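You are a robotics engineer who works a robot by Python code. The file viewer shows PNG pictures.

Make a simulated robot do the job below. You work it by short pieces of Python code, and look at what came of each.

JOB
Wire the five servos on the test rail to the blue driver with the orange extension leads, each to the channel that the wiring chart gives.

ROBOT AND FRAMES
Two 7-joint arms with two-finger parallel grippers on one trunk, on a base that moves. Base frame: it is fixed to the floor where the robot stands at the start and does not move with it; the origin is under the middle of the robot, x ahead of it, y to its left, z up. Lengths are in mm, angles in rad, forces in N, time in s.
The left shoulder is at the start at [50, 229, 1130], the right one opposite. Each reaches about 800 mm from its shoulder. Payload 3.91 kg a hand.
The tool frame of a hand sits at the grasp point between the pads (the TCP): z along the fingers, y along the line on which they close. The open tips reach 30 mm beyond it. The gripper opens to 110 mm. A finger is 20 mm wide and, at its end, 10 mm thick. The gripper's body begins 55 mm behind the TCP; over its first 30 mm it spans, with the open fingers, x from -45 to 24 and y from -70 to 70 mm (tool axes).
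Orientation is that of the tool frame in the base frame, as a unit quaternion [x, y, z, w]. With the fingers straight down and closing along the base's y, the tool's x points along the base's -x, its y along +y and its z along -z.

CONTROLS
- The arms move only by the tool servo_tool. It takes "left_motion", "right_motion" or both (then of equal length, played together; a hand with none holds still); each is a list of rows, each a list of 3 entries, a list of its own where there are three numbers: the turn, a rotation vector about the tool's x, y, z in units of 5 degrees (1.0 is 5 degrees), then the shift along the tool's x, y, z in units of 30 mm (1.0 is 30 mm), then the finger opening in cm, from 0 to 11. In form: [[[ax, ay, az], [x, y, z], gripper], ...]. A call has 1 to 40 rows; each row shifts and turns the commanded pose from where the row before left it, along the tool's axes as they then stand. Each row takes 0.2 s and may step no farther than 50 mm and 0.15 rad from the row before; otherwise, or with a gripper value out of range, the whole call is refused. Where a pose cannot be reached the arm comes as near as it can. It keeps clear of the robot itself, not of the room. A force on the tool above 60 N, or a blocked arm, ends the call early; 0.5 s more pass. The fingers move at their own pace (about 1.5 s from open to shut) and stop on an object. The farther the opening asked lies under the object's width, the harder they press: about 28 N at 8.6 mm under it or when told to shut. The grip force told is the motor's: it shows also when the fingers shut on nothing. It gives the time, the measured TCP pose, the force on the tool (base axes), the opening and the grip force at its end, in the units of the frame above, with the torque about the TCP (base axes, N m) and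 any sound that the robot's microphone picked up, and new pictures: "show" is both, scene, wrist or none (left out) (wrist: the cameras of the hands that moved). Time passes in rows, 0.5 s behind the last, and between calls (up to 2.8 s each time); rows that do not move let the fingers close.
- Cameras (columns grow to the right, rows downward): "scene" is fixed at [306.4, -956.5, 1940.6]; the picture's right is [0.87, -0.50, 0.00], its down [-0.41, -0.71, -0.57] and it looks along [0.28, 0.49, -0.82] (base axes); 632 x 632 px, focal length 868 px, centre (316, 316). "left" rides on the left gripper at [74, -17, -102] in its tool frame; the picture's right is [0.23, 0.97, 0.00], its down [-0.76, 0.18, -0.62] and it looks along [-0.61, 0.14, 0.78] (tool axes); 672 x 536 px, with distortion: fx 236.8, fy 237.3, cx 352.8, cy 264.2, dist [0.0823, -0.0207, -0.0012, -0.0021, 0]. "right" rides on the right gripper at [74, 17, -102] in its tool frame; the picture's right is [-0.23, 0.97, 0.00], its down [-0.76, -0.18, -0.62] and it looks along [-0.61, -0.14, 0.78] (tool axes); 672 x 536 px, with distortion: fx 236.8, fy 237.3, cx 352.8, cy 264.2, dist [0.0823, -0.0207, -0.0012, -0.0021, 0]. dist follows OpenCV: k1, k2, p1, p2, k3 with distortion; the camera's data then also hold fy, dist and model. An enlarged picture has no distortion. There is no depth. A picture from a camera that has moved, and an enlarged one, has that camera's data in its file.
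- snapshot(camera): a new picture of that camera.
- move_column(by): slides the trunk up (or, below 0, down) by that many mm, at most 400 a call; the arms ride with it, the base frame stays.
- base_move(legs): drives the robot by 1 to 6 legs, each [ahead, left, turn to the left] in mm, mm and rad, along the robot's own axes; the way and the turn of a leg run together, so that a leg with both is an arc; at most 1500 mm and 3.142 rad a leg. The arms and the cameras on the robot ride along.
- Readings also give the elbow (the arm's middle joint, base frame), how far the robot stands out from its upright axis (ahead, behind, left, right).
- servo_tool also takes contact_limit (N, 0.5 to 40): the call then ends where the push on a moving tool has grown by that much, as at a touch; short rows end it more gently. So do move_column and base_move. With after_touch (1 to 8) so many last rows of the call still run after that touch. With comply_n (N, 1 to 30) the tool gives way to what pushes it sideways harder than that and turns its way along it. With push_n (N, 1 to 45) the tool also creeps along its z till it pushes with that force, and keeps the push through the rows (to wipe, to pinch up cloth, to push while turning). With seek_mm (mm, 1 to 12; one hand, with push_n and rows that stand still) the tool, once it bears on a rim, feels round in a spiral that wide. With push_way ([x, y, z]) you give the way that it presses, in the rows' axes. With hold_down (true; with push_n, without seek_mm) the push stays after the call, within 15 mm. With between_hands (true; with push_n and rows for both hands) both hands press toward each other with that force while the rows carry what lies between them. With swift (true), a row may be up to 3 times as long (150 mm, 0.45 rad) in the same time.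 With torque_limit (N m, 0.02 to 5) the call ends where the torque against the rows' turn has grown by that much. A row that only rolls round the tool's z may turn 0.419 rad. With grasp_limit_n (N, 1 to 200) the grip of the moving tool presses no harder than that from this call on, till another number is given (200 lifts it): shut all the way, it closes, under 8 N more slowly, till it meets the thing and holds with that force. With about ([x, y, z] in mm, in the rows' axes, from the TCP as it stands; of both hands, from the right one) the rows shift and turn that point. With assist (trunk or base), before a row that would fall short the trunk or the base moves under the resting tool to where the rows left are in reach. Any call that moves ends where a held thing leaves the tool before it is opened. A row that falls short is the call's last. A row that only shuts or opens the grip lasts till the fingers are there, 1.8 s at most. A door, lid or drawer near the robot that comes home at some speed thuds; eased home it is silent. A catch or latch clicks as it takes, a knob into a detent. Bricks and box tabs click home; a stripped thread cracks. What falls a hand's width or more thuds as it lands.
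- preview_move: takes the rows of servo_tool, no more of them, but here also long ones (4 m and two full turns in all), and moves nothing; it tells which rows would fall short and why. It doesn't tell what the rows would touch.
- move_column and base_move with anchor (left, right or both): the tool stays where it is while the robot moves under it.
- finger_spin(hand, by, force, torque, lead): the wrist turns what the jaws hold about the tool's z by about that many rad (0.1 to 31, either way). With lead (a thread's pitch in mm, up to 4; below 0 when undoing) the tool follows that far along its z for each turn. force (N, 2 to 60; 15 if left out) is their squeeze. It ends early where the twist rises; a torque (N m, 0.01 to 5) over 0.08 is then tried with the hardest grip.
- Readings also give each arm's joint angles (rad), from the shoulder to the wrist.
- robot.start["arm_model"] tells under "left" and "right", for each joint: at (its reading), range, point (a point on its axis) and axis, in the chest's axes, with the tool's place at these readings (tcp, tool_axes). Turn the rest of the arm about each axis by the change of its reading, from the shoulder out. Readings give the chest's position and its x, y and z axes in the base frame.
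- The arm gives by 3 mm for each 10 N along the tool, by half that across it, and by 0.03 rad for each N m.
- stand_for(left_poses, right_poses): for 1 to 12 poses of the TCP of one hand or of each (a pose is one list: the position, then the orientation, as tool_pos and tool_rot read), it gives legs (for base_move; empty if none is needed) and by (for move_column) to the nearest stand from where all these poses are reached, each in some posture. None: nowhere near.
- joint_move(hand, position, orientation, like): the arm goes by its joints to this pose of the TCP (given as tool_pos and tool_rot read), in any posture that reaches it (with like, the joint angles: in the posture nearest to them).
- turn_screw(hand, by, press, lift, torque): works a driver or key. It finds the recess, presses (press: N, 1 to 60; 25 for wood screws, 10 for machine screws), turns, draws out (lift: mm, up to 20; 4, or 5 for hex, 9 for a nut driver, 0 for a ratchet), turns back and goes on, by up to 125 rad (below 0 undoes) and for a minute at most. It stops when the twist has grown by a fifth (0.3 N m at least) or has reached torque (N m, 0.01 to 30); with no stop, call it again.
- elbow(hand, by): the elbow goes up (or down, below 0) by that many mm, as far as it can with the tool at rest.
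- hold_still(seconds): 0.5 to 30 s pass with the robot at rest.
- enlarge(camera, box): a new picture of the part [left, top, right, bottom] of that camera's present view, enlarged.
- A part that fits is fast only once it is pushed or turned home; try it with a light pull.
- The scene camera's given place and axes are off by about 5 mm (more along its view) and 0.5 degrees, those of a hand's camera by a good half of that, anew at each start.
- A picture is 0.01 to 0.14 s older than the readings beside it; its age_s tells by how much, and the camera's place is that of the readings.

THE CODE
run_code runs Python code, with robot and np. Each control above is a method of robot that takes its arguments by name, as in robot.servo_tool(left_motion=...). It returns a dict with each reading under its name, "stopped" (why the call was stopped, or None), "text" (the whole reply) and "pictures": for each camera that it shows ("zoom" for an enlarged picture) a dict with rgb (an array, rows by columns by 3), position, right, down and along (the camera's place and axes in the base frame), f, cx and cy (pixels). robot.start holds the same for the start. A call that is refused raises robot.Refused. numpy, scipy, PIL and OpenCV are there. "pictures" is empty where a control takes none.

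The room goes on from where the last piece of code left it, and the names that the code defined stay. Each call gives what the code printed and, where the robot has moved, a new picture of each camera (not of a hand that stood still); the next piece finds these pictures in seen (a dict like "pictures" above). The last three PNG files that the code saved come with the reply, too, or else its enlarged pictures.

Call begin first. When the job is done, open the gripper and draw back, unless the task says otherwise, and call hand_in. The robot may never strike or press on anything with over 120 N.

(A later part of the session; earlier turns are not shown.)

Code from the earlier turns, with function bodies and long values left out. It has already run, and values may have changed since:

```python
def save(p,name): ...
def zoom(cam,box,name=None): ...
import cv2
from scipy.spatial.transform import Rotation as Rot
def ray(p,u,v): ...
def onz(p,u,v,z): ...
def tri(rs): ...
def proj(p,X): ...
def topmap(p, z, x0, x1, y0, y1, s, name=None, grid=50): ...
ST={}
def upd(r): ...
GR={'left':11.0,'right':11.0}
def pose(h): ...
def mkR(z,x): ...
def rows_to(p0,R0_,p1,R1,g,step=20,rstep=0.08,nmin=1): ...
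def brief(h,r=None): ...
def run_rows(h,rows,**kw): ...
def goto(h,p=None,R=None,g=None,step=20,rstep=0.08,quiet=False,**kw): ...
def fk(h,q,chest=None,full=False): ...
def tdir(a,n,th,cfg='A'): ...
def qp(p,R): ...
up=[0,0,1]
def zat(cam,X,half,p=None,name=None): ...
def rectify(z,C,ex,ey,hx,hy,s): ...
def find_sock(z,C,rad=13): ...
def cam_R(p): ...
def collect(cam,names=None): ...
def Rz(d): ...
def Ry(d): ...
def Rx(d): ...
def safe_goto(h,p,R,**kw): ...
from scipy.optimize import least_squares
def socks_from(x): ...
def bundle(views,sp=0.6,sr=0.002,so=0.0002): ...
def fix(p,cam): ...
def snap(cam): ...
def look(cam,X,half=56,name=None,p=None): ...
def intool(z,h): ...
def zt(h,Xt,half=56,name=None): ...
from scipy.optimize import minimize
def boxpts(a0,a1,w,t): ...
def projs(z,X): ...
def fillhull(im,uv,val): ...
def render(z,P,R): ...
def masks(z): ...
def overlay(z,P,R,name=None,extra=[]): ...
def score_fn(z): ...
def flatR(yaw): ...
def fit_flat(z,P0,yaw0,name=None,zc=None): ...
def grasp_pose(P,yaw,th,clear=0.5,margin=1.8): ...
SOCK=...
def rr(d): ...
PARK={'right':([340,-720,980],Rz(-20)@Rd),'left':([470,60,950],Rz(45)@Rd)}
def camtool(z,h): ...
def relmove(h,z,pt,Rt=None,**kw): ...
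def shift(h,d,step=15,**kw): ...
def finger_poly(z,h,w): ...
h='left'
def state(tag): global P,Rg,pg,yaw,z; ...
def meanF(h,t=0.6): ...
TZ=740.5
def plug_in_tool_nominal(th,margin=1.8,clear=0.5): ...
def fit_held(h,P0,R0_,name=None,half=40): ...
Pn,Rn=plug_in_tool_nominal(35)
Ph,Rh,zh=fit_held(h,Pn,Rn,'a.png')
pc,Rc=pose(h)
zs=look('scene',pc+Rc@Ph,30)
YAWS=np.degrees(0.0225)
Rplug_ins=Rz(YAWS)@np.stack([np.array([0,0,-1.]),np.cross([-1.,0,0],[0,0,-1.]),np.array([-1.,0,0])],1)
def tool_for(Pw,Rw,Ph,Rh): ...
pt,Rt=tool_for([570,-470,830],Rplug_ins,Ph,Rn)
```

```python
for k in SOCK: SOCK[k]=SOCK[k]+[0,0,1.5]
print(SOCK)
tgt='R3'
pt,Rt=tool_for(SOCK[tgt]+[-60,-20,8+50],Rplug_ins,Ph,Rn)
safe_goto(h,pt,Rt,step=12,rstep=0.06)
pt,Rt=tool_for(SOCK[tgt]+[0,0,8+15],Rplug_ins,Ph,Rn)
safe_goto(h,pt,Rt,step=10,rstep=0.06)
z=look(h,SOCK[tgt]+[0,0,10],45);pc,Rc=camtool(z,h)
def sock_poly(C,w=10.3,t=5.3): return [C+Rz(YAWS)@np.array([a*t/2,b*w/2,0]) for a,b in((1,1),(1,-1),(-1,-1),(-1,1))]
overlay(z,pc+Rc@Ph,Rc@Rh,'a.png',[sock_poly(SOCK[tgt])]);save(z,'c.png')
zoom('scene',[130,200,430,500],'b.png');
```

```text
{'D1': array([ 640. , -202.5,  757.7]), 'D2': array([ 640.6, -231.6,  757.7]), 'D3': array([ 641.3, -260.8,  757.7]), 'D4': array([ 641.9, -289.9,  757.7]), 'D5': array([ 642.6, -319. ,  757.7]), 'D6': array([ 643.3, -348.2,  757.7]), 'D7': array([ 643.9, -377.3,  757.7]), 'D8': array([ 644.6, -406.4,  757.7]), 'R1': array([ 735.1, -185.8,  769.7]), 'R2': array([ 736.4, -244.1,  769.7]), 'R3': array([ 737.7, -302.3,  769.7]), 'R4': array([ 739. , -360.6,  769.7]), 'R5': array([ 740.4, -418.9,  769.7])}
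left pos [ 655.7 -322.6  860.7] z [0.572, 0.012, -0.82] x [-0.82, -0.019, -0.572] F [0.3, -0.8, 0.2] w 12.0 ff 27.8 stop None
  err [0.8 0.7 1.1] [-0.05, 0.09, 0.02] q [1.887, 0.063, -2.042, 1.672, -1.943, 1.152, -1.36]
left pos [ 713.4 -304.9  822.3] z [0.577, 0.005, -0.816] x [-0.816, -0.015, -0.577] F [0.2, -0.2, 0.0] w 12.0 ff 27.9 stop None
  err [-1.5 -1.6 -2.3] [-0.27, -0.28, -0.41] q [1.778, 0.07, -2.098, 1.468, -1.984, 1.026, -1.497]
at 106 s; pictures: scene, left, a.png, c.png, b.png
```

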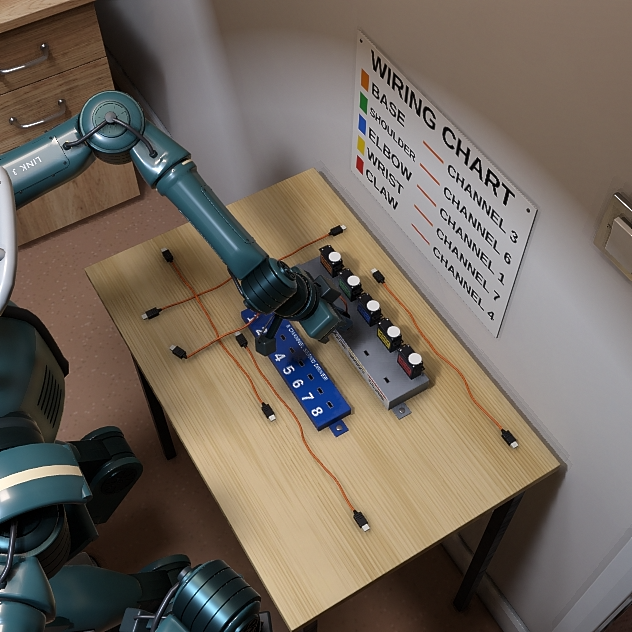

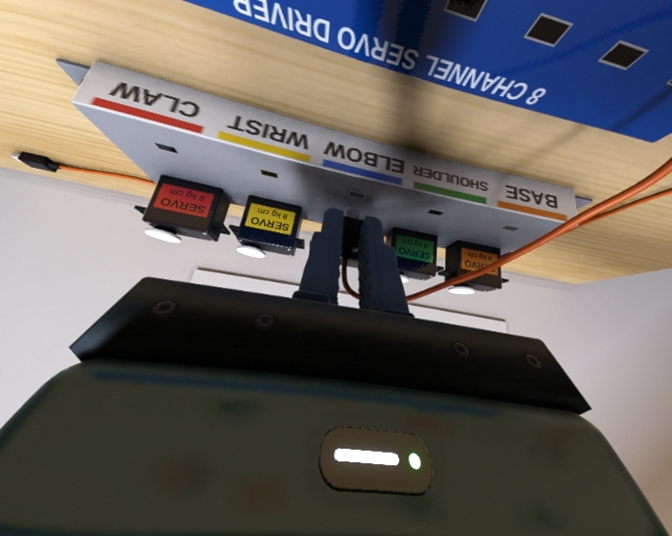

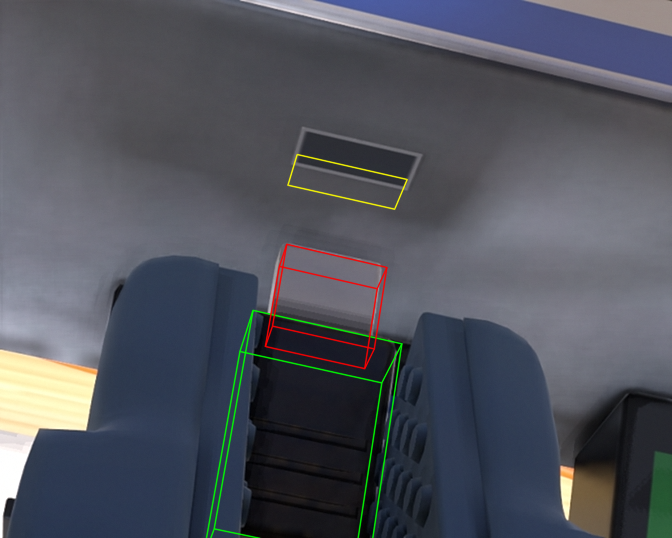

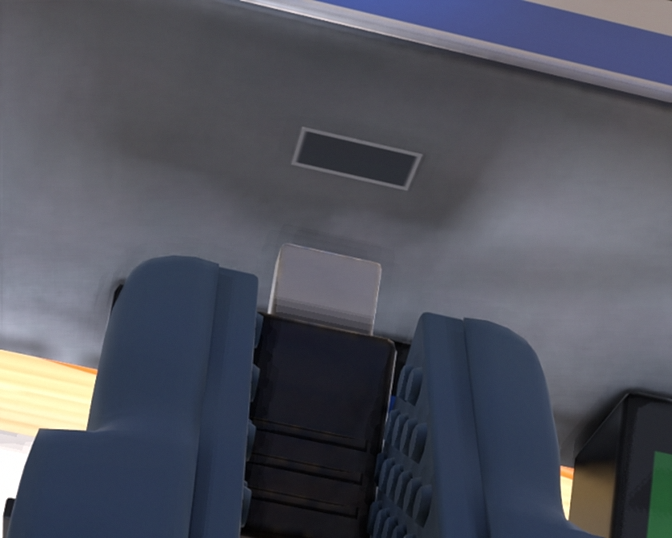

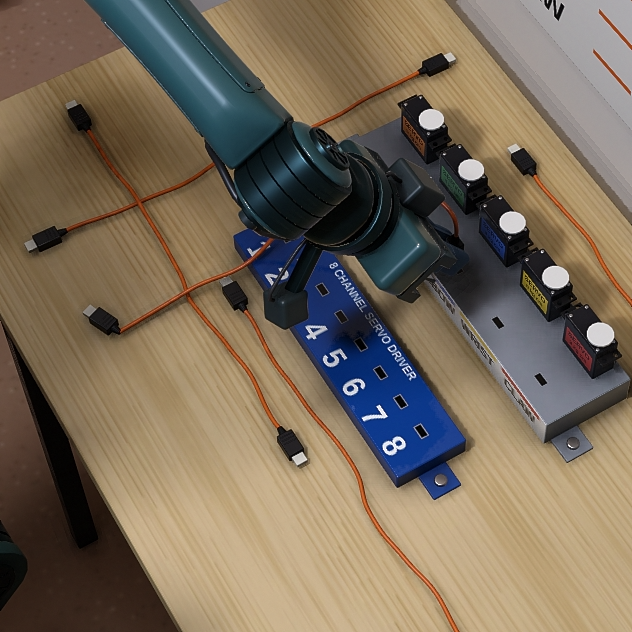

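```python
def sock_tmpl(s=8):
    a=np.arange(-7*s,7*s+1)/s;b=np.arange(-4.5*s,4.5*s+1)/s;A,B=np.meshgrid(a,b)
    inner=(abs(A)<5.15)&(abs(B)<2.65);fr=(abs(A)<5.75)&(abs(B)<3.25)
    t=np.where(inner,0,np.where(fr,1.0,0.55)).astype(np.float32)
    return cv2.GaussianBlur(t,(0,0),1.2)
TM=sock_tmpl()
def find_sock2(z,C,rad=8):
    s=8;ex=Rz(YAWS)@np.array([0,-1.,0]);ey=Rz(YAWS)@np.array([-1.,0,0])
    im=rectify(z,C,ex,ey,rad+7,rad+4.5,s).astype(np.float32).mean(2)
    m=cv2.matchTemplate(im,TM,cv2.TM_CCOEFF_NORMED);_,q,_,(i,j)=cv2.minMaxLoc(m)
    if not(0<i<m.shape[1]-1 and 0<j<m.shape[0]-1): return None,0
    di=0.5*(m[j,i-1]-m[j,i+1])/(m[j,i-1]-2*m[j,i]+m[j,i+1]);dj=0.5*(m[j-1,i]-m[j+1,i])/(m[j-1,i]-2*m[j,i]+m[j+1,i])
    return np.array(C)+((i+di)/s-rad)*ex+((j+dj)/s-rad)*ey,q
USED=set()
def pnp(h,tgt,nmax=7,verbose=True):
    raw=robot.snapshot(camera=h)['pictures'][h];p=fix(raw,h);R0_=cam_R(p);P0_=p['position'];obs={};qs={}
    cand=[k for k in SOCK if k not in USED and (SOCK[k]-P0_)@p['along']>20 and 20<proj(p,SOCK[k])[0]<652 and 12<proj(p,SOCK[k])[1]<270]
    cand.sort(key=lambda k:np.linalg.norm(SOCK[k]-SOCK[tgt]))
    for k in cand:
        z=look(h,SOCK[k],56,p=p);X,q=find_sock2(z,SOCK[k]);qs[k]=round(q,2)
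        if X is None or q<0.72: continue
        d=cam_R(z).T@(X-z['position']);obs[k]=d[:2]/d[2]
        if len(obs)>=nmax:break
    def res(v):
        R=Rot.from_rotvec(v[3:]).as_matrix()@R0_;out=[]
        for k,o in obs.items():
            d=R.T@(SOCK[k]-P0_-v[:3]);out+=list((d[:2]/d[2]-o)/(0.0004 if k==tgt else 0.001))
        return np.array(out+list(v[:3]/1.5)+list(v[3:]/0.002))
    s=least_squares(res,np.zeros(6),x_scale=[1,1,1,.001,.001,.001],loss='soft_l1');v=s.x
    if verbose: print('pnp',qs,'dP',v[:3],'dR mrad',v[3:]*1e3,'res',np.abs(s.fun[:-6]).max() if obs else None)
    def corr(z):
        q=dict(z);R=Rot.from_rotvec(v[3:]).as_matrix()@R0_;q['position']=P0_+v[:3];q['right'],q['down'],q['along']=R[:,0],R[:,1],R[:,2];return q
    return corr,p
def ins_state(h,tgt,Ph,Rh,name='a.png',half=34):
    corr,p=pnp(h,tgt)
    pc,Rc=camtool(corr(p),h);Pw=pc+Rc@Ph;Rw=Rc@Rh;tip=Pw+8*Rw[:,0]
    z=corr(zat(h,0.5*(tip+SOCK[tgt])+[0,0,3],half,corr(p)))
    d=tip-SOCK[tgt];rot=np.degrees(Rot.from_matrix(Rw@Rplug_ins.T).as_rotvec())
    print('tip-socket',np.round(d,2).tolist(),'rot',rot,'F',ST[h+'_force'])
    if name:
        zz=dict(z);zz['rgb']=(255*(z['rgb']/255.)**0.7).astype(np.uint8)
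        overlay(zz,Pw,Rw,name,[sock_poly(SOCK[tgt])])
    return z,d,rot
Ph=Ph+Rh@np.array([0,0.3,0]);Rh=Rn.copy()
z,d,rot=ins_state(h,tgt,Ph,Rh)
```

```text
pnp {'R3': 0.91, 'R2': 0.94, 'R4': 0.95, 'D3': 0.91, 'R1': 0.95, 'R5': 0.96, 'D2': 0.87} dP [ 0.2 -0.4  2.2] dR mrad [ 0.  -1.3 -0.4] res 0.23762445537101223
tip-socket [-3.83, -1.5, 13.67] rot [-0.2 -0.3 -0.4] F [0.2, -0.2, 0.0]
at 106 s; pictures: a.png
```

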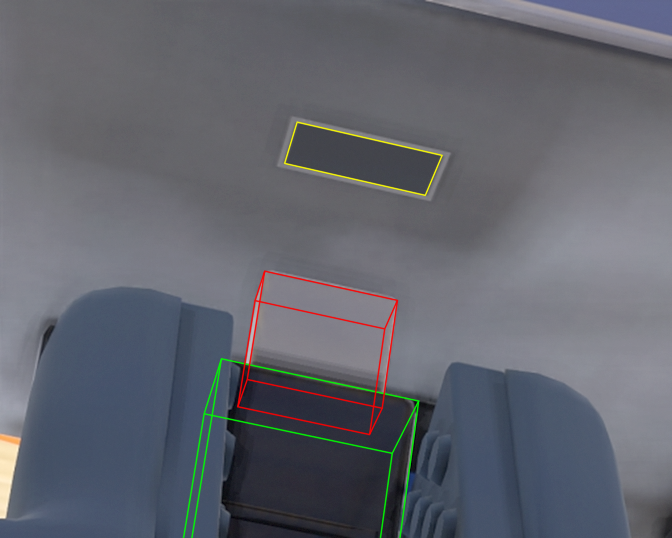

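```python
for k in SOCK: SOCK[k]=SOCK[k]-[0,0,1.5]
def servo(h,tgt,Ph,Rh,hz,tol=0.35,n=4,off=(0,0),name='a.png'):
    for i in range(n+1):
        z,d,rot=ins_state(h,tgt,Ph,Rh,name)
        e=np.array([off[0],off[1],hz])-d
        if (np.abs(e[:2]).max()<tol and abs(e[2])<1.2) or i==n: return z,d,rot
        pc,Rc=camtool(z,h);tipt=Ph+8*Rh[:,0]
        Rt=Rot.from_rotvec(-np.radians(rot)).as_matrix()@Rc if np.abs(rot).max()>0.7 else Rc
        relmove(h,z,pc+Rc@tipt+e-Rt@tipt,Rt,step=4)
z,d,rot=servo(h,tgt,Ph,Rh,3)
```

```text
pnp {'R3': 0.95, 'R2': 0.95, 'R4': 0.97, 'D3': 0.94, 'R1': 0.98, 'R5': 0.97, 'D2': 0.9} dP [ 0.2 -0.4  0.7] dR mrad [ 0.1 -1.1 -0.3] res 0.3766548654124402
tip-socket [-3.83, -1.5, 13.67] rot [-0.2 -0.3 -0.4] F [0.2, -0.2, 0.0]
pnp {'R3': 0.8, 'R2': 0.94, 'R4': 0.96, 'D3': 0.93, 'R1': 0.97, 'R5': 0.96, 'D2': 0.87} dP [-0.  -0.2  1.6] dR mrad [-0.3 -0.2  0.1] res 0.36151160982843267
tip-socket [0.32, 0.47, 2.95] rot [-0.2 -0.3 -0.4] F [-0.6, -0.2, -0.6]
pnp {'R3': 0.74, 'R2': 0.95, 'R4': 0.97, 'D3': 0.95, 'R1': 0.98, 'R5': 0.98, 'D2': 0.91} dP [-0.4  1.3  0.3] dR mrad [-1.7  0.  -0.3] res 0.42022820694653795
tip-socket [0.33, 0.17, 4.11] rot [-0.2 -0.3 -0.4] F [0.0, 0.2, 0.9]
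at 108 s; pictures: scene, left, a.png
```

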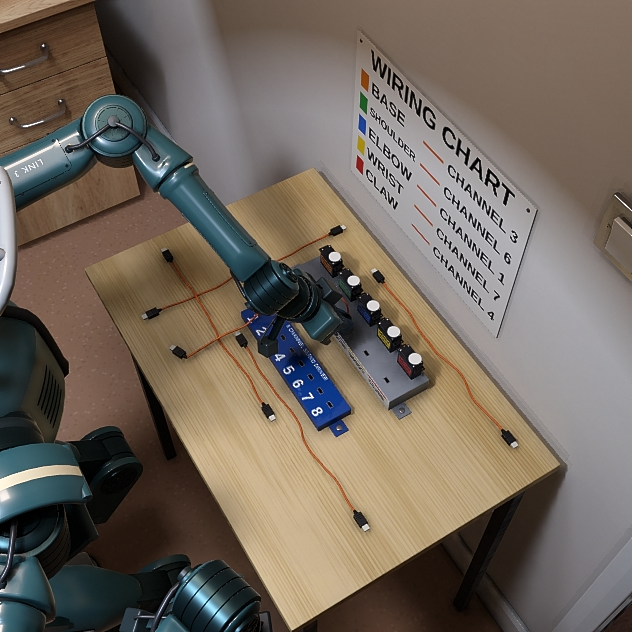

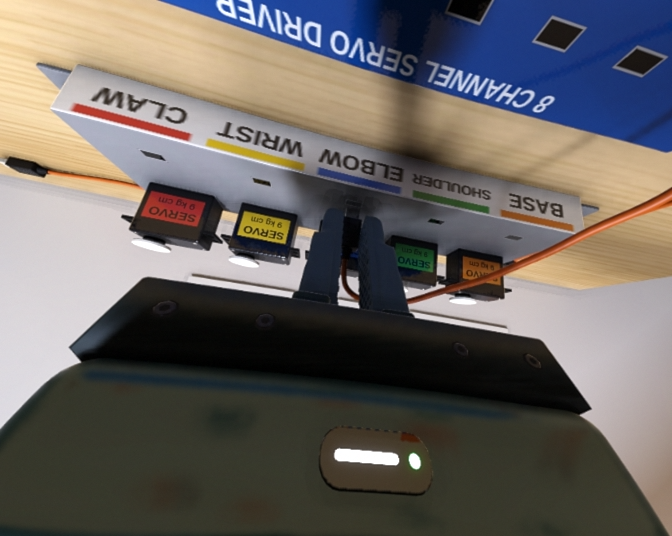

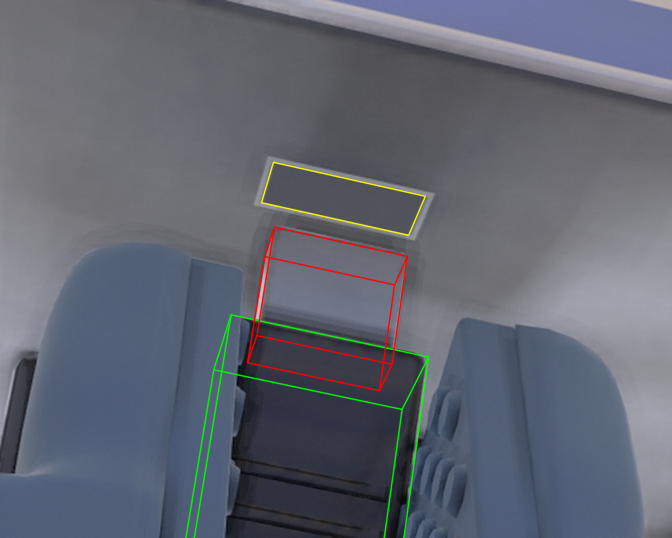

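```python
r=shift(h,[0,0,-12],step=0.5,contact_limit=4);print([l for l in r['text'].split('\n') if 'sound' in l or 'click' in l]);brief(h)
z,d,rot=ins_state(h,tgt,Ph,Rh)
zz=dict(z);zz['rgb']=(255*(z['rgb']/255.)**0.7).astype(np.uint8);save(zz,'b.png')
```

```text
STOPPED stopped in row 14 (left hand): the force on the tool changed by as much as was asked; the commanded pose now lies on the row's line, as far along as the tool got
[]
left pos [ 717.5 -303.8  807.5] z [0.577, 0.007, -0.816] x [-0.816, -0.015, -0.577] F [0.5, 1.4, 1.4] w 12.0 ff 28.0 stop stopped in row 14 (left hand): the force on the tool changed by as much as was asked; the commanded pose now lies on the row's line, as far along as the tool got
pnp {'R3': 0.6, 'R2': 0.95, 'R4': 0.97, 'D4': 0.82, 'D3': 0.94, 'R1': 0.97, 'R5': 0.97, 'D2': 0.87} dP [ 0.3 -0.5  0.6] dR mrad [ 1.  -0.9  1.7] res 0.32309239473091167
tip-socket [0.24, -0.65, -1.68] rot [-0.2 -0.4 -0.4] F [0.5, 1.4, 1.4]
at 111 s; pictures: scene, left, a.png, b.png
```

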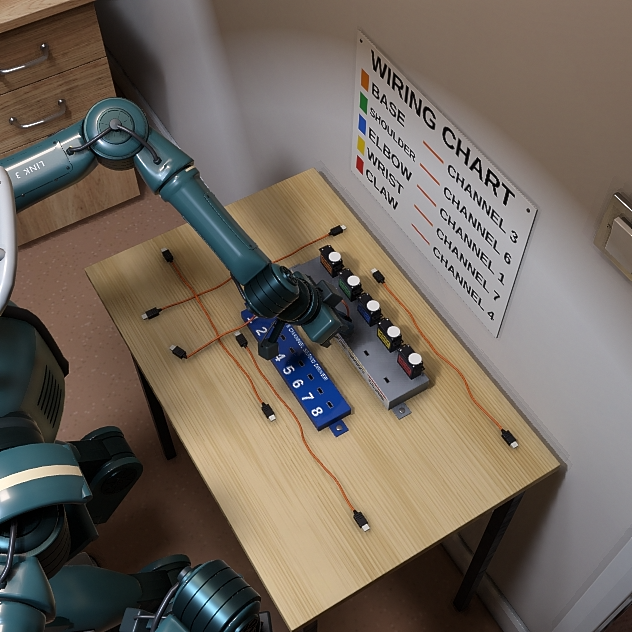

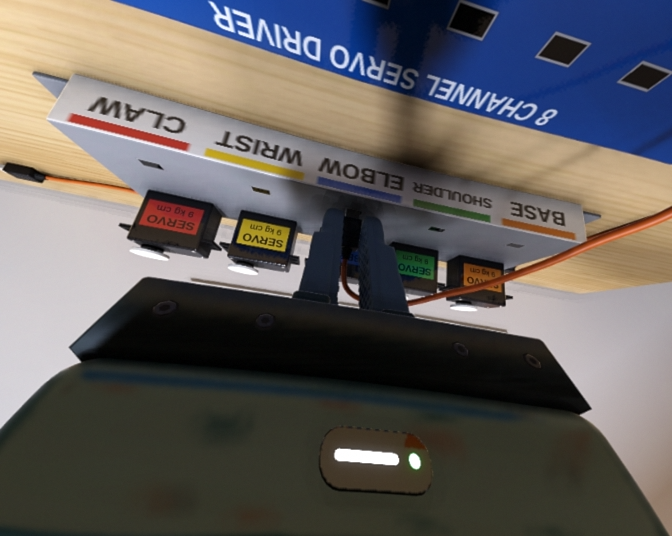

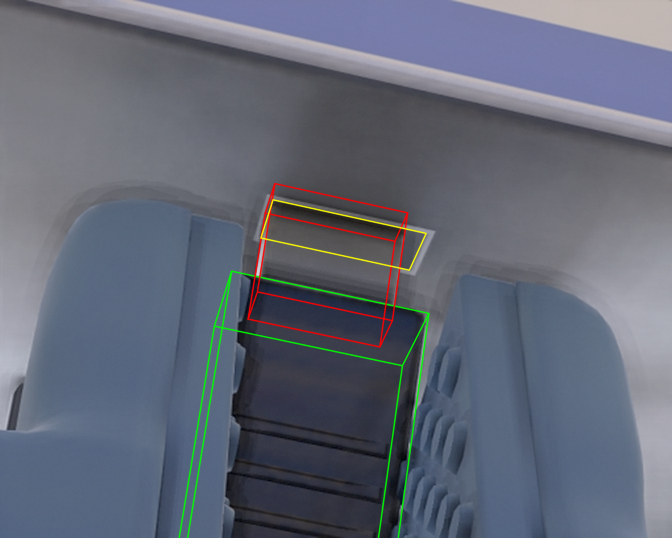

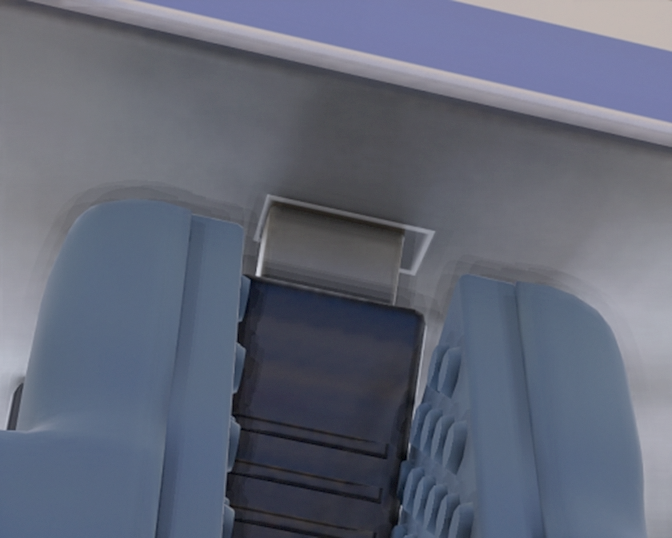

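```python
def notes(r):
    print([l for l in r['text'].split('\n') if not any(l.startswith(a) for a in('left_','right_','time_s','trunk','robot x','stands','chest','left joints','right joints'))])
shift(h,[0,0.7,0])
r=shift(h,[0,0,-9],step=0.5,contact_limit=10);notes(r);brief(h)
z,d,rot=ins_state(h,tgt,Ph,Rh)
zz=dict(z);zz['rgb']=(255*(z['rgb']/255.)**0.7).astype(np.uint8);save(zz,'b.png')
```

```text
[]
left pos [ 717.1 -301.8  802.9] z [0.583, 0.003, -0.813] x [-0.813, -0.016, -0.583] F [-0.2, -2.3, 5.1] w 12.0 ff 27.7 stop None
pnp {'R3': 0.55, 'R2': 0.95, 'R4': 0.97, 'D4': 0.81, 'D3': 0.94, 'R1': 0.96, 'R5': 0.94, 'D2': 0.84} dP [ 0.7 -0.4  1. ] dR mrad [ 1.2 -0.9  0.9] res 0.35041916384204175
tip-socket [0.22, 0.25, -6.43] rot [-0.4 -0.8 -0.5] F [-0.2, -2.3, 5.1]
at 115 s; pictures: scene, left, a.png, b.png
```

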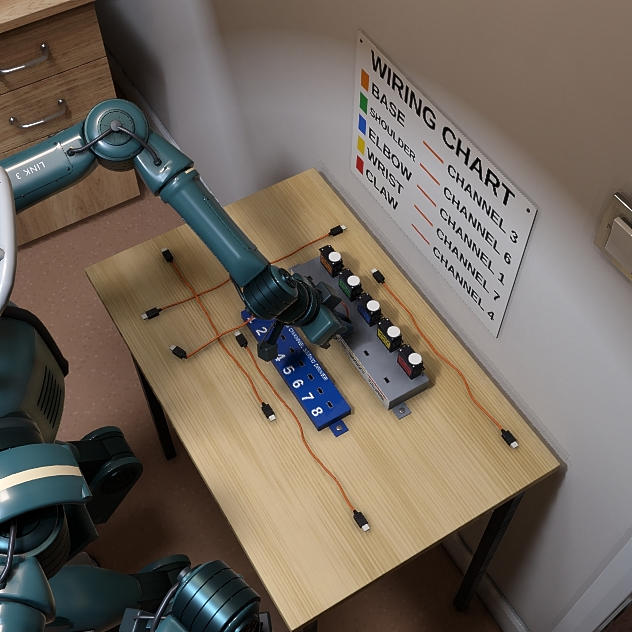

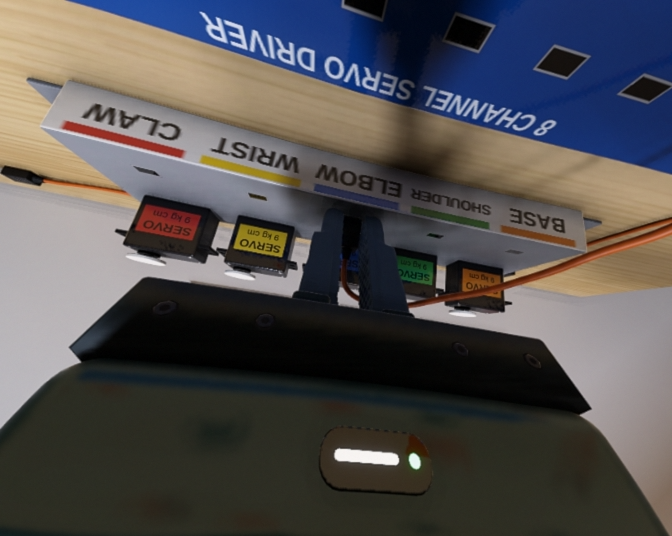

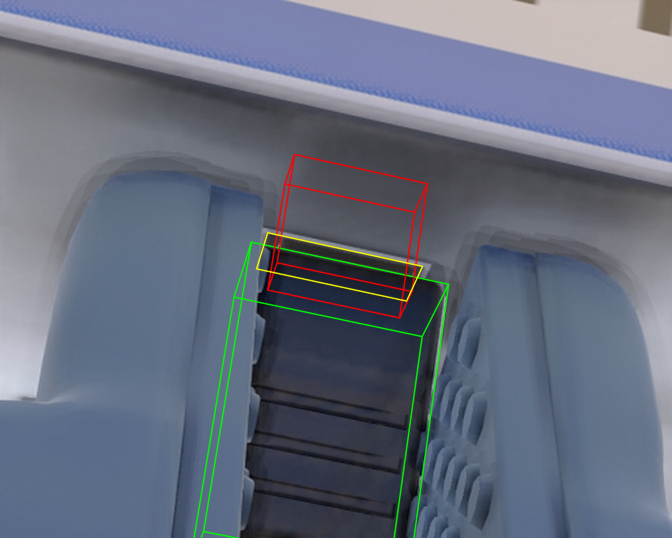

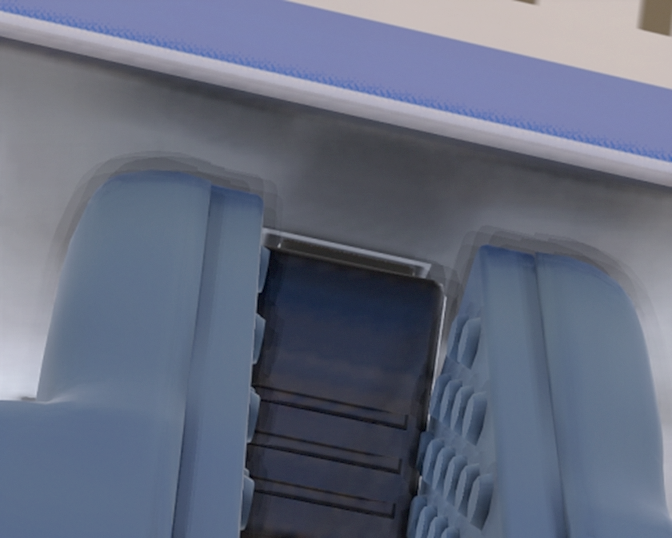

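```python
shift(h,[0,-0.4,0])
for i in range(3):
    r=shift(h,[0,0,-2],step=0.5,contact_limit=10);notes(r);brief(h)
    z,d,rot=ins_state(h,tgt,Ph,Rh,name=None)
    if ST[h+'_force'][2]>13 or r['stopped']:break
zz=dict(z);zz['rgb']=(255*(z['rgb']/255.)**0.7).astype(np.uint8);save(zz,'b.png')
pc,Rc=camtool(z,h);overlay(zz,pc+Rc@Ph,Rc@Rh,'a.png');
```

```text
[]
left pos [ 716.1 -302.3  800.6] z [0.584, 0.007, -0.812] x [-0.811, -0.015, -0.584] F [-1.9, 0.1, 8.5] w 12.0 ff 27.9 stop None
pnp {'R3': 0.44, 'R2': 0.96, 'R4': 0.97, 'D4': 0.83, 'D3': 0.95, 'R1': 0.98, 'R5': 0.95, 'D2': 0.86} dP [0.8 0.5 0.4] dR mrad [-0.9  0.7 -0.6] res 0.2489716814193521
tip-socket [0.23, 0.15, -8.12] rot [-0.2 -0.8 -0.4] F [-1.9, 0.1, 8.5]
[]
left pos [ 716.  -302.4  800.5] z [0.583, 0.007, -0.813] x [-0.813, -0.017, -0.583] F [-2.4, -0.1, 9.6] w 12.0 ff 27.6 stop None
pnp {'R3': 0.44, 'R2': 0.96, 'R4': 0.97, 'D4': 0.82, 'D3': 0.94, 'R1': 0.98, 'R5': 0.96} dP [-1.6  0.2  0.5] dR mrad [-0.9  0.3 -1.4] res 0.2624491468075085
tip-socket [0.24, 0.15, -8.14] rot [-0.2 -0.9 -0.3] F [-2.4, -0.1, 9.6]
[]
left pos [ 715.9 -302.4  800.4] z [0.589, 0.005, -0.808] x [-0.808, -0.015, -0.589] F [-3.3, 0.3, 14.3] w 12.0 ff 28.3 stop None
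pnp {'R3': 0.45, 'R2': 0.96, 'R4': 0.97, 'D4': 0.83, 'D3': 0.95, 'R1': 0.98, 'R5': 0.95, 'D2': 0.87} dP [-0.1 -0.6 -0.4] dR mrad [-0.1 -0.4  0.8] res 0.33546371773784944
tip-socket [0.26, 0.11, -8.23] rot [-0.2 -1.1 -0.3] F [-3.3, 0.3, 14.3]
at 119 s; pictures: scene, b.png, a.png
```

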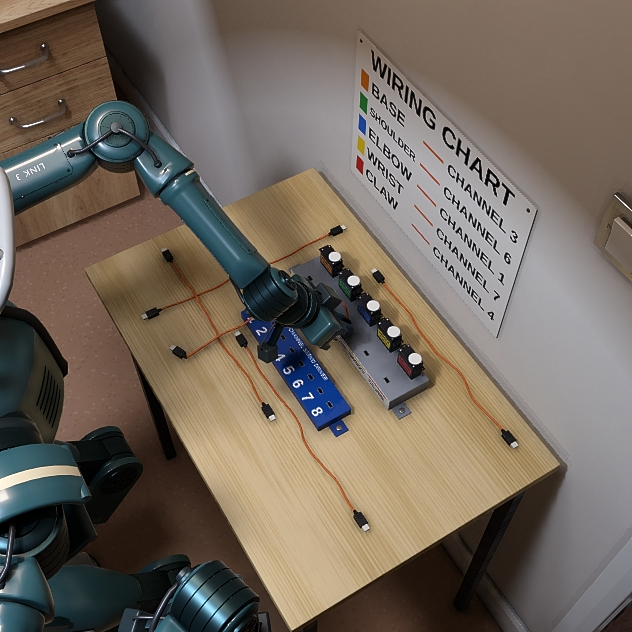

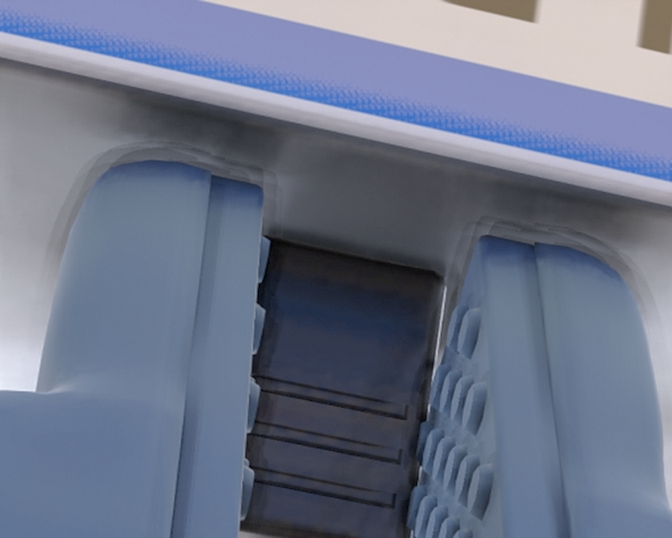

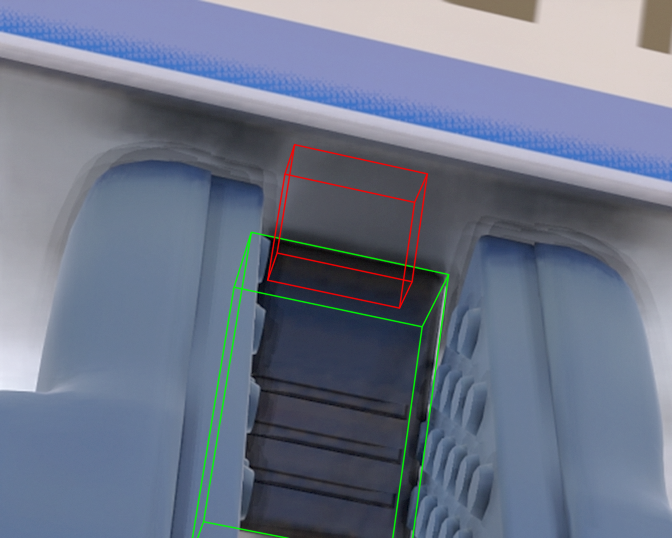

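```python
def mf(h):
    meanF(h,0.5);return np.array(ST[h+'_mean force'])
def force_to(h,fz,tol=0.8,n=6,k=2.6):
    for i in range(n):
        f=mf(h);print('  F',f)
        if abs(f[2]-fz)<tol:break
        shift(h,[np.clip(f[0]/12,-.5,.5),np.clip(f[1]/12,-.5,.5),np.clip((f[2]-fz)/k,-3,3)],step=1)
force_to(h,-2)
z,d,rot=ins_state(h,tgt,Ph,Rh,name=None)
force_to(h,9,tol=2);force_to(h,1.5,tol=1.2)
z,d,rot=ins_state(h,tgt,Ph,Rh,name=None)
GR[h]=1.9;run_rows(h,[[[0,0,0],[0,0,0],1.9]]*4);brief(h)
pc,Rc=pose(h);shift(h,-Rc[:,2]*35,step=5);brief(h)
z=look(h,SOCK[tgt]+[0,0,12],40,'a.png')
```

```text
F [-3.3  0.9 14. ]
  F [1.  0.6 8.1]
  F [-0.3 -0.7  3.3]
  F [-0.2 -1.3  0.4]
  F [ 0.3 -0.7 -2.2]
pnp {'R3': 0.45, 'R2': 0.96, 'R4': 0.97, 'D4': 0.81, 'D3': 0.94, 'R1': 0.98, 'R5': 0.95, 'D2': 0.86} dP [-0.   0.4  0.7] dR mrad [-0.6 -0.6 -1.5] res 0.27968972143066484
tip-socket [0.17, 0.14, -8.14] rot [-0.2 -0.2 -0.4] F [-0.9, -0.7, -2.6]
  F [-0.2 -0.3 -2.7]
  F [-1.5  0.4  3.3]
  F [-2.3  1.7  6.7]
  F [-1.5  2.7  8.3]
  F [-1.7  2.5  8.5]
  F [ 0.5 -2.7  2.4]
pnp {'R3': 0.45, 'R2': 0.95, 'R4': 0.96, 'D4': 0.81, 'D3': 0.93, 'R1': 0.96, 'R5': 0.94, 'D2': 0.82} dP [-0.3  0.5  1.1] dR mrad [-1.  -1.5  1.5] res 0.23655194539717872
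tip-socket [0.2, 0.12, -8.15] rot [-0.4 -0.6 -0.6] F [0.1, -2.6, 3.8]
left pos [ 715.6 -302.   800.1] z [0.577, 0.012, -0.816] x [-0.816, -0.017, -0.578] F [0.1, -0.2, 3.3] w 19.0 ff 0.1 stop None
left pos [ 695.8 -302.9  826.3] z [0.576, 0.01, -0.817] x [-0.817, -0.018, -0.576] F [-0.3, 0.6, 0.3] w 19.1 ff 0.1 stop None
at 133 s; pictures: scene, left, a.png
```

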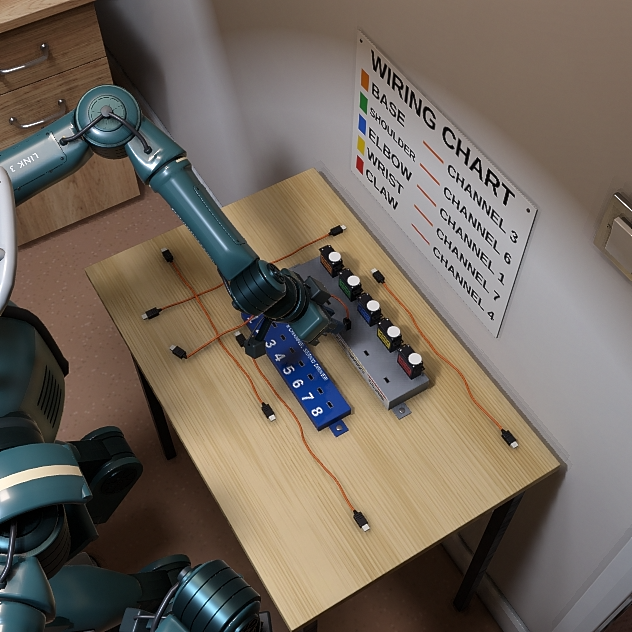

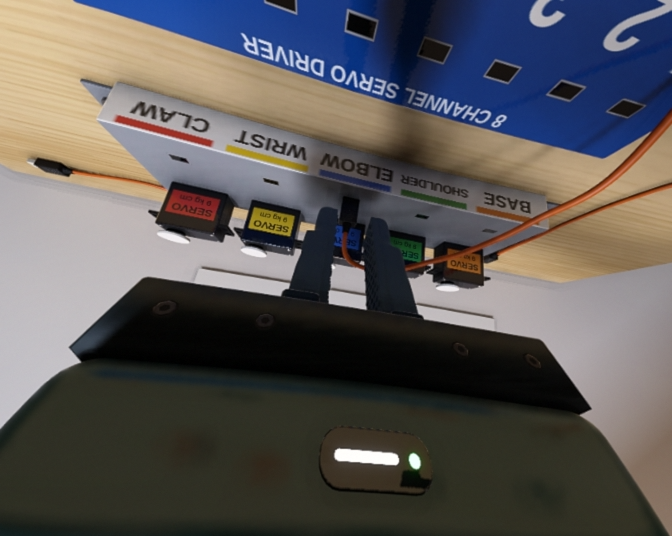

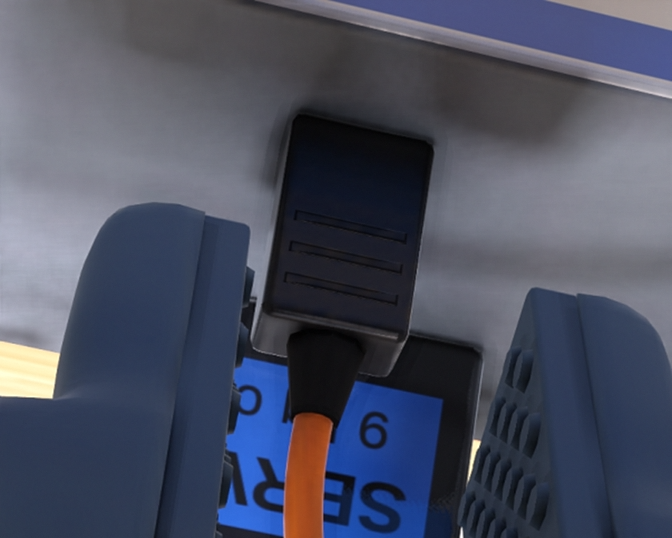

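```python
USED.add('R3')
pc,Rc=pose(h);shift(h,-Rc[:,2]*40+[-40,0,0],step=8);brief(h)
save(snap(h),'b.png')
shift(h,[-60,0,70],step=12);brief(h)
safe_goto('left',*PARK['left'])
def scene_map(name='a.png',z=742):
    pz=fix(zoom('scene',[70,140,590,632]),'scene');topmap(pz,z,400,920,-700,80,1.2,name)
scene_map()
zoom('scene',[130,200,430,500],'c.png');
```

```text
left pos [ 634.3 -302.1  860.7] z [0.576, 0.01, -0.817] x [-0.817, -0.018, -0.576] F [-0.6, -0.1, -0.4] w 19.1 ff 0.0 stop None
left pos [ 573.9 -302.1  931.2] z [0.576, 0.01, -0.817] x [-0.817, -0.018, -0.576] F [-0.2, 0.0, -0.2] w 19.1 ff 0.0 stop None
left pos [470.2  61.1 950.3] z [0.001, -0.002, -1.0] x [-0.71, -0.704, 0.001] F [0.3, -0.2, 0.0] w 19.1 ff 0.0 stop None
  err [0.2 1.1 0.3] [-0.11, -0.04, -0.23] q [2.272, 1.471, -1.979, 2.22, -1.339, 1.759, -1.604]
at 141 s; pictures: scene, left, b.png, a.png, c.png
```

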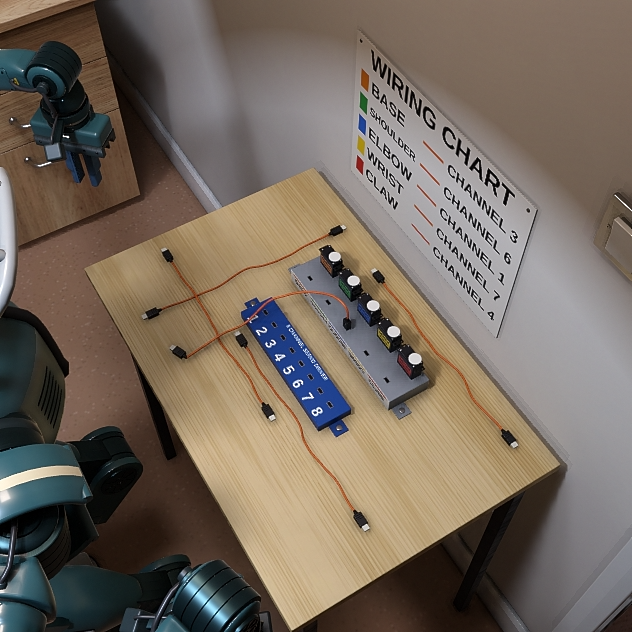

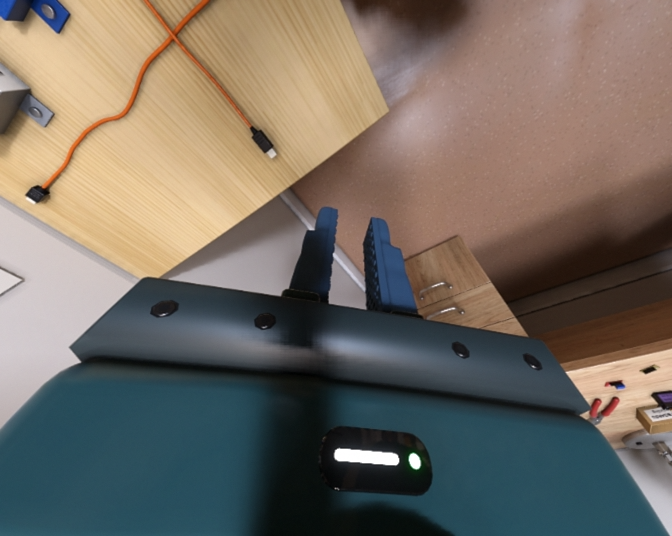

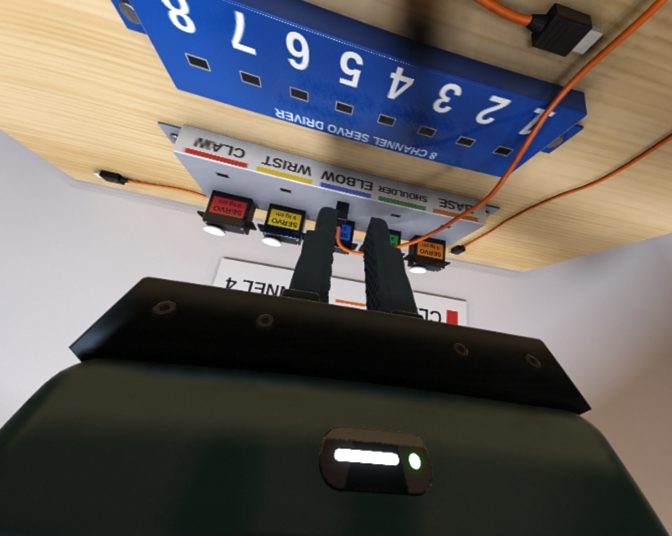

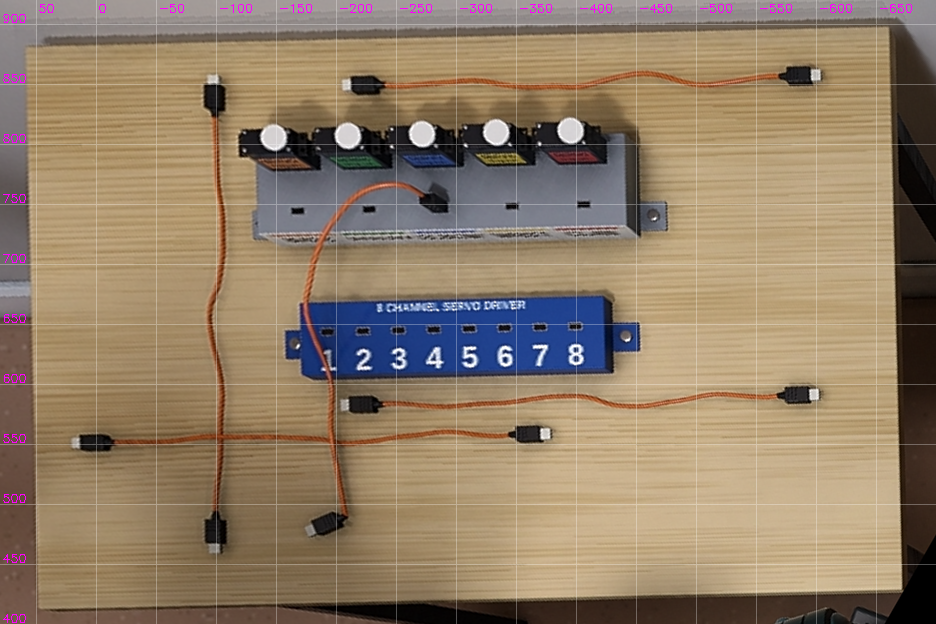

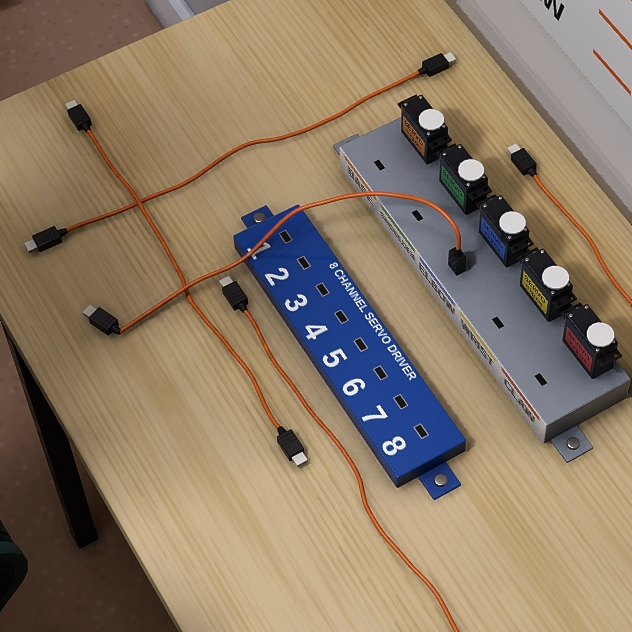

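```python
TZ=739.5
def grasp_pose(P,yaw,th,clear=1.4,margin=3.2):
    a=Rz(yaw)[:,0];R=tdir(a,up,th)
    a0=-margin-20*np.sin(np.radians(th))
    if th>=80:a0=-20
    corner=np.array([P[0],P[1],P[2]-4+clear])+a0*a
    return corner-R@np.array([-10,0,30]),R
def plug_in_tool_nominal(th,margin=3.2,clear=1.4):
    p,R=grasp_pose([0,0,4],0,th,clear,margin)
    return R.T@(np.array([0,0,4])-p),R.T
def setgrip(h,g,n=3):
    GR[h]=g;return run_rows(h,[[[0,0,0],[0,0,0],g]]*n)
def hover(h,P0,yaw0,th,hz=28,name='a.png',**kw):
    pg,Rg=grasp_pose(P0,yaw0,th)
    if safe_goto(h,pg+[0,0,hz],Rg,quiet=True,**kw) is None: raise RuntimeError('reach')
    z=look(h,P0-6*Rz(yaw0)[:,0],45);P,yaw=fit_flat(z,P0,yaw0,name);brief(h);print('elbow',ST[h+'_elbow'],ST[h+'_joint angles'])
    return z,P,yaw
def descend(h,z,P,yaw,th,name='a.png',keepyaw=True):
    y0=yaw
    def meas(zc=None):
        z=look(h,P-6*Rz(yaw)[:,0],45);P_,yw=fit_flat(z,P,yaw,name,zc)
        pg,Rg=grasp_pose(P_,y0 if keepyaw else yw,th);pc,Rc=camtool(z,h);e=pg-pc;ea=Rz(y0).T@e
        print('  e(a,w,z)',ea);return z,P_,pg,Rg,ea
    pg,Rg=grasp_pose(P,yaw,th);relmove(h,z,pg+[0,0,12],Rg,step=6)
    for i in range(3):
        z,P,pg,Rg,ea=meas()
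        if np.abs(ea[:2]).max()<0.8:break
        relmove(h,z,pg+[0,0,11],Rg,step=3)
    relmove(h,z,pg+[0,0,4.5],Rg,step=2)
    for i in range(3):
        r=shift(h,[0,0,-9 if i==0 else -4],step=0.5,contact_limit=3)
        if not r['stopped']: print('no touch')
        z=snap(h);pc,Rc=camtool(z,h);corner=pc+Rc@np.array([-10,0,30]);print('  corner z',corner[2],'F',ST[h+'_force'])
        z,P,pg,Rg,ea=meas(corner[2]-1.3+4)
        if abs(ea[0])<1.0 and abs(ea[1])<2.0:break
        relmove(h,z,np.r_[pg[:2],pc[2]+2],Rg,step=2)
    return z,P,ea
def grab(h,th,lift=25,name='b.png'):
    f=mf(h)
    if f[2]>1.2: shift(h,[0,0,min(1.5,f[2]/3)])
    setgrip(h,0);brief(h)
    shift(h,[0,0,lift],step=6);brief(h)
    Pn,Rn=plug_in_tool_nominal(th)
    Ph,Rh,zh=fit_held(h,Pn,Rn,name)
    return Ph,Rh,Rn
h='left'
GR[h]=2.1
safe_goto('left',[520,-250,920],tdir([0,-1,0],up,50),quiet=True)
safe_goto('left',[570,-500,850],tdir([0,-1,0],up,38),quiet=True)
z,P,yaw=hover(h,np.array([592,-594,TZ+4]),-90,35)
```

```text
plug [ 595.2 -593.1  743.5] yaw -91.7 q 0.92
left pos [ 594.3 -563.3  794.1] z [-0.004, -0.819, -0.573] x [-0.004, -0.573, 0.819] F [-0.3, 0.3, 1.4] w 20.8 ff 0.1 stop None
elbow [487.1, -135.2, 977.5] [1.302, -0.197, -1.752, 1.021, -1.134, 0.461, -0.733]
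at 149 s; pictures: scene, left, a.png
```

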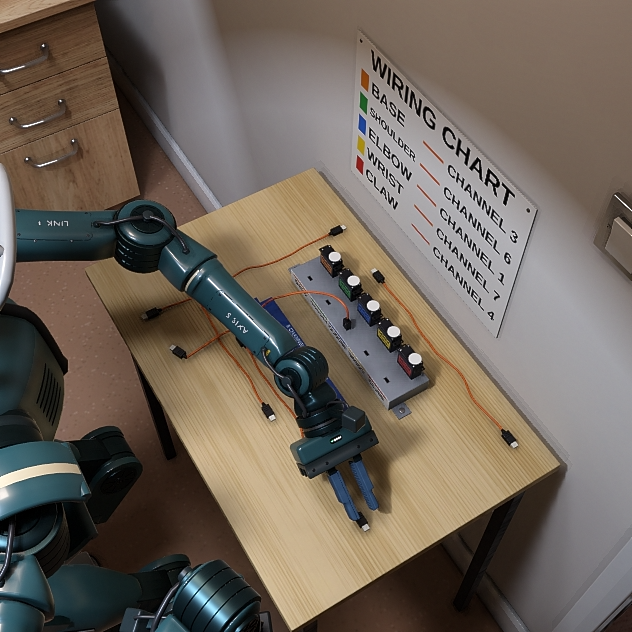

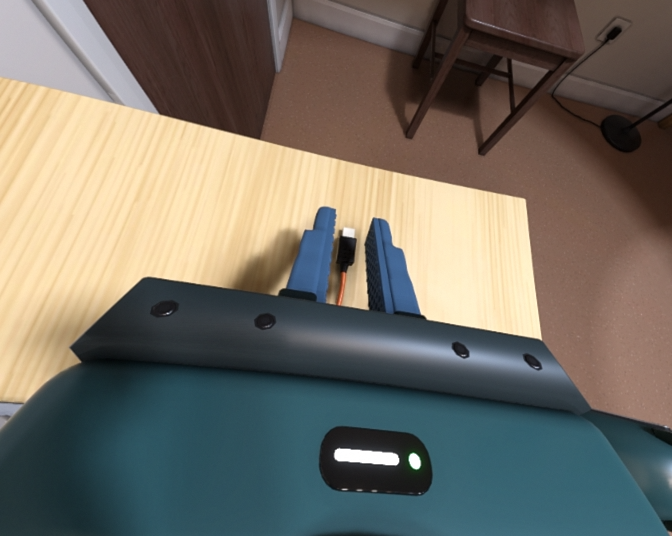

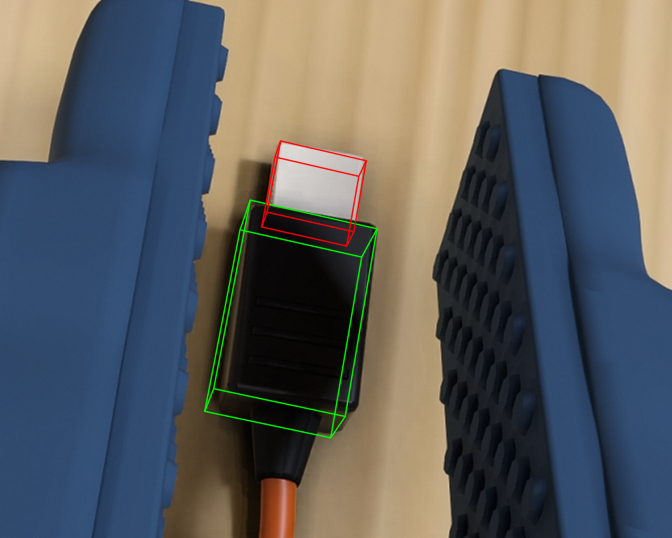

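```python
z,P,ea=descend(h,z,P,-89.5,35)
if abs(ea[0])<1.3 and abs(ea[1])<2.5:
    Ph,Rh,Rn=grab(h,35)
```

```text
plug [ 594.9 -593.3  743.5] yaw -90.8 q 0.91
  e(a,w,z) [  2.8   0.7 -12.1]
plug [ 594.  -594.7  743.5] yaw -90.8 q 0.93
  e(a,w,z) [  0.2  -0.5 -12.3]
STOPPED stopped in row 10 (left hand): the force on the tool changed by as much as was asked; the commanded pose now lies on the row's line, as far along as the tool got
  corner z 741.3496277558471 F [-1.2, -1.0, 1.3]
plug [ 593.5 -592.8  744. ] yaw -85.2 q 0.90
  e(a,w,z) [-1.5 -0.2 -0. ]
STOPPED stopped in row 8 (left hand): the force on the tool changed by as much as was asked; the commanded pose now lies on the row's line, as far along as the tool got
  corner z 741.5270225431927 F [-0.5, 0.1, 0.4]
plug [ 593.4 -591.6  744.2] yaw -83.0 q 0.89
  e(a,w,z) [-0.2 -0.7  0.2]
left pos [ 591.8 -562.1  765. ] z [0.013, -0.82, -0.572] x [0.006, -0.572, 0.82] F [0.5, -1.2, 0.3] w 11.9 ff 28.0 stop None
left pos [ 590.7 -560.2  789.6] z [0.013, -0.82, -0.572] x [0.007, -0.572, 0.82] F [0.1, -0.2, -0.6] w 11.9 ff 28.2 stop None
held dev a,w,n,pitch,yaw [-0.2 -0.1 -0.   0.6  0.3] P [ 0.4  0.1 40.4]
at 161 s; pictures: scene, left, a.png, b.png
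```

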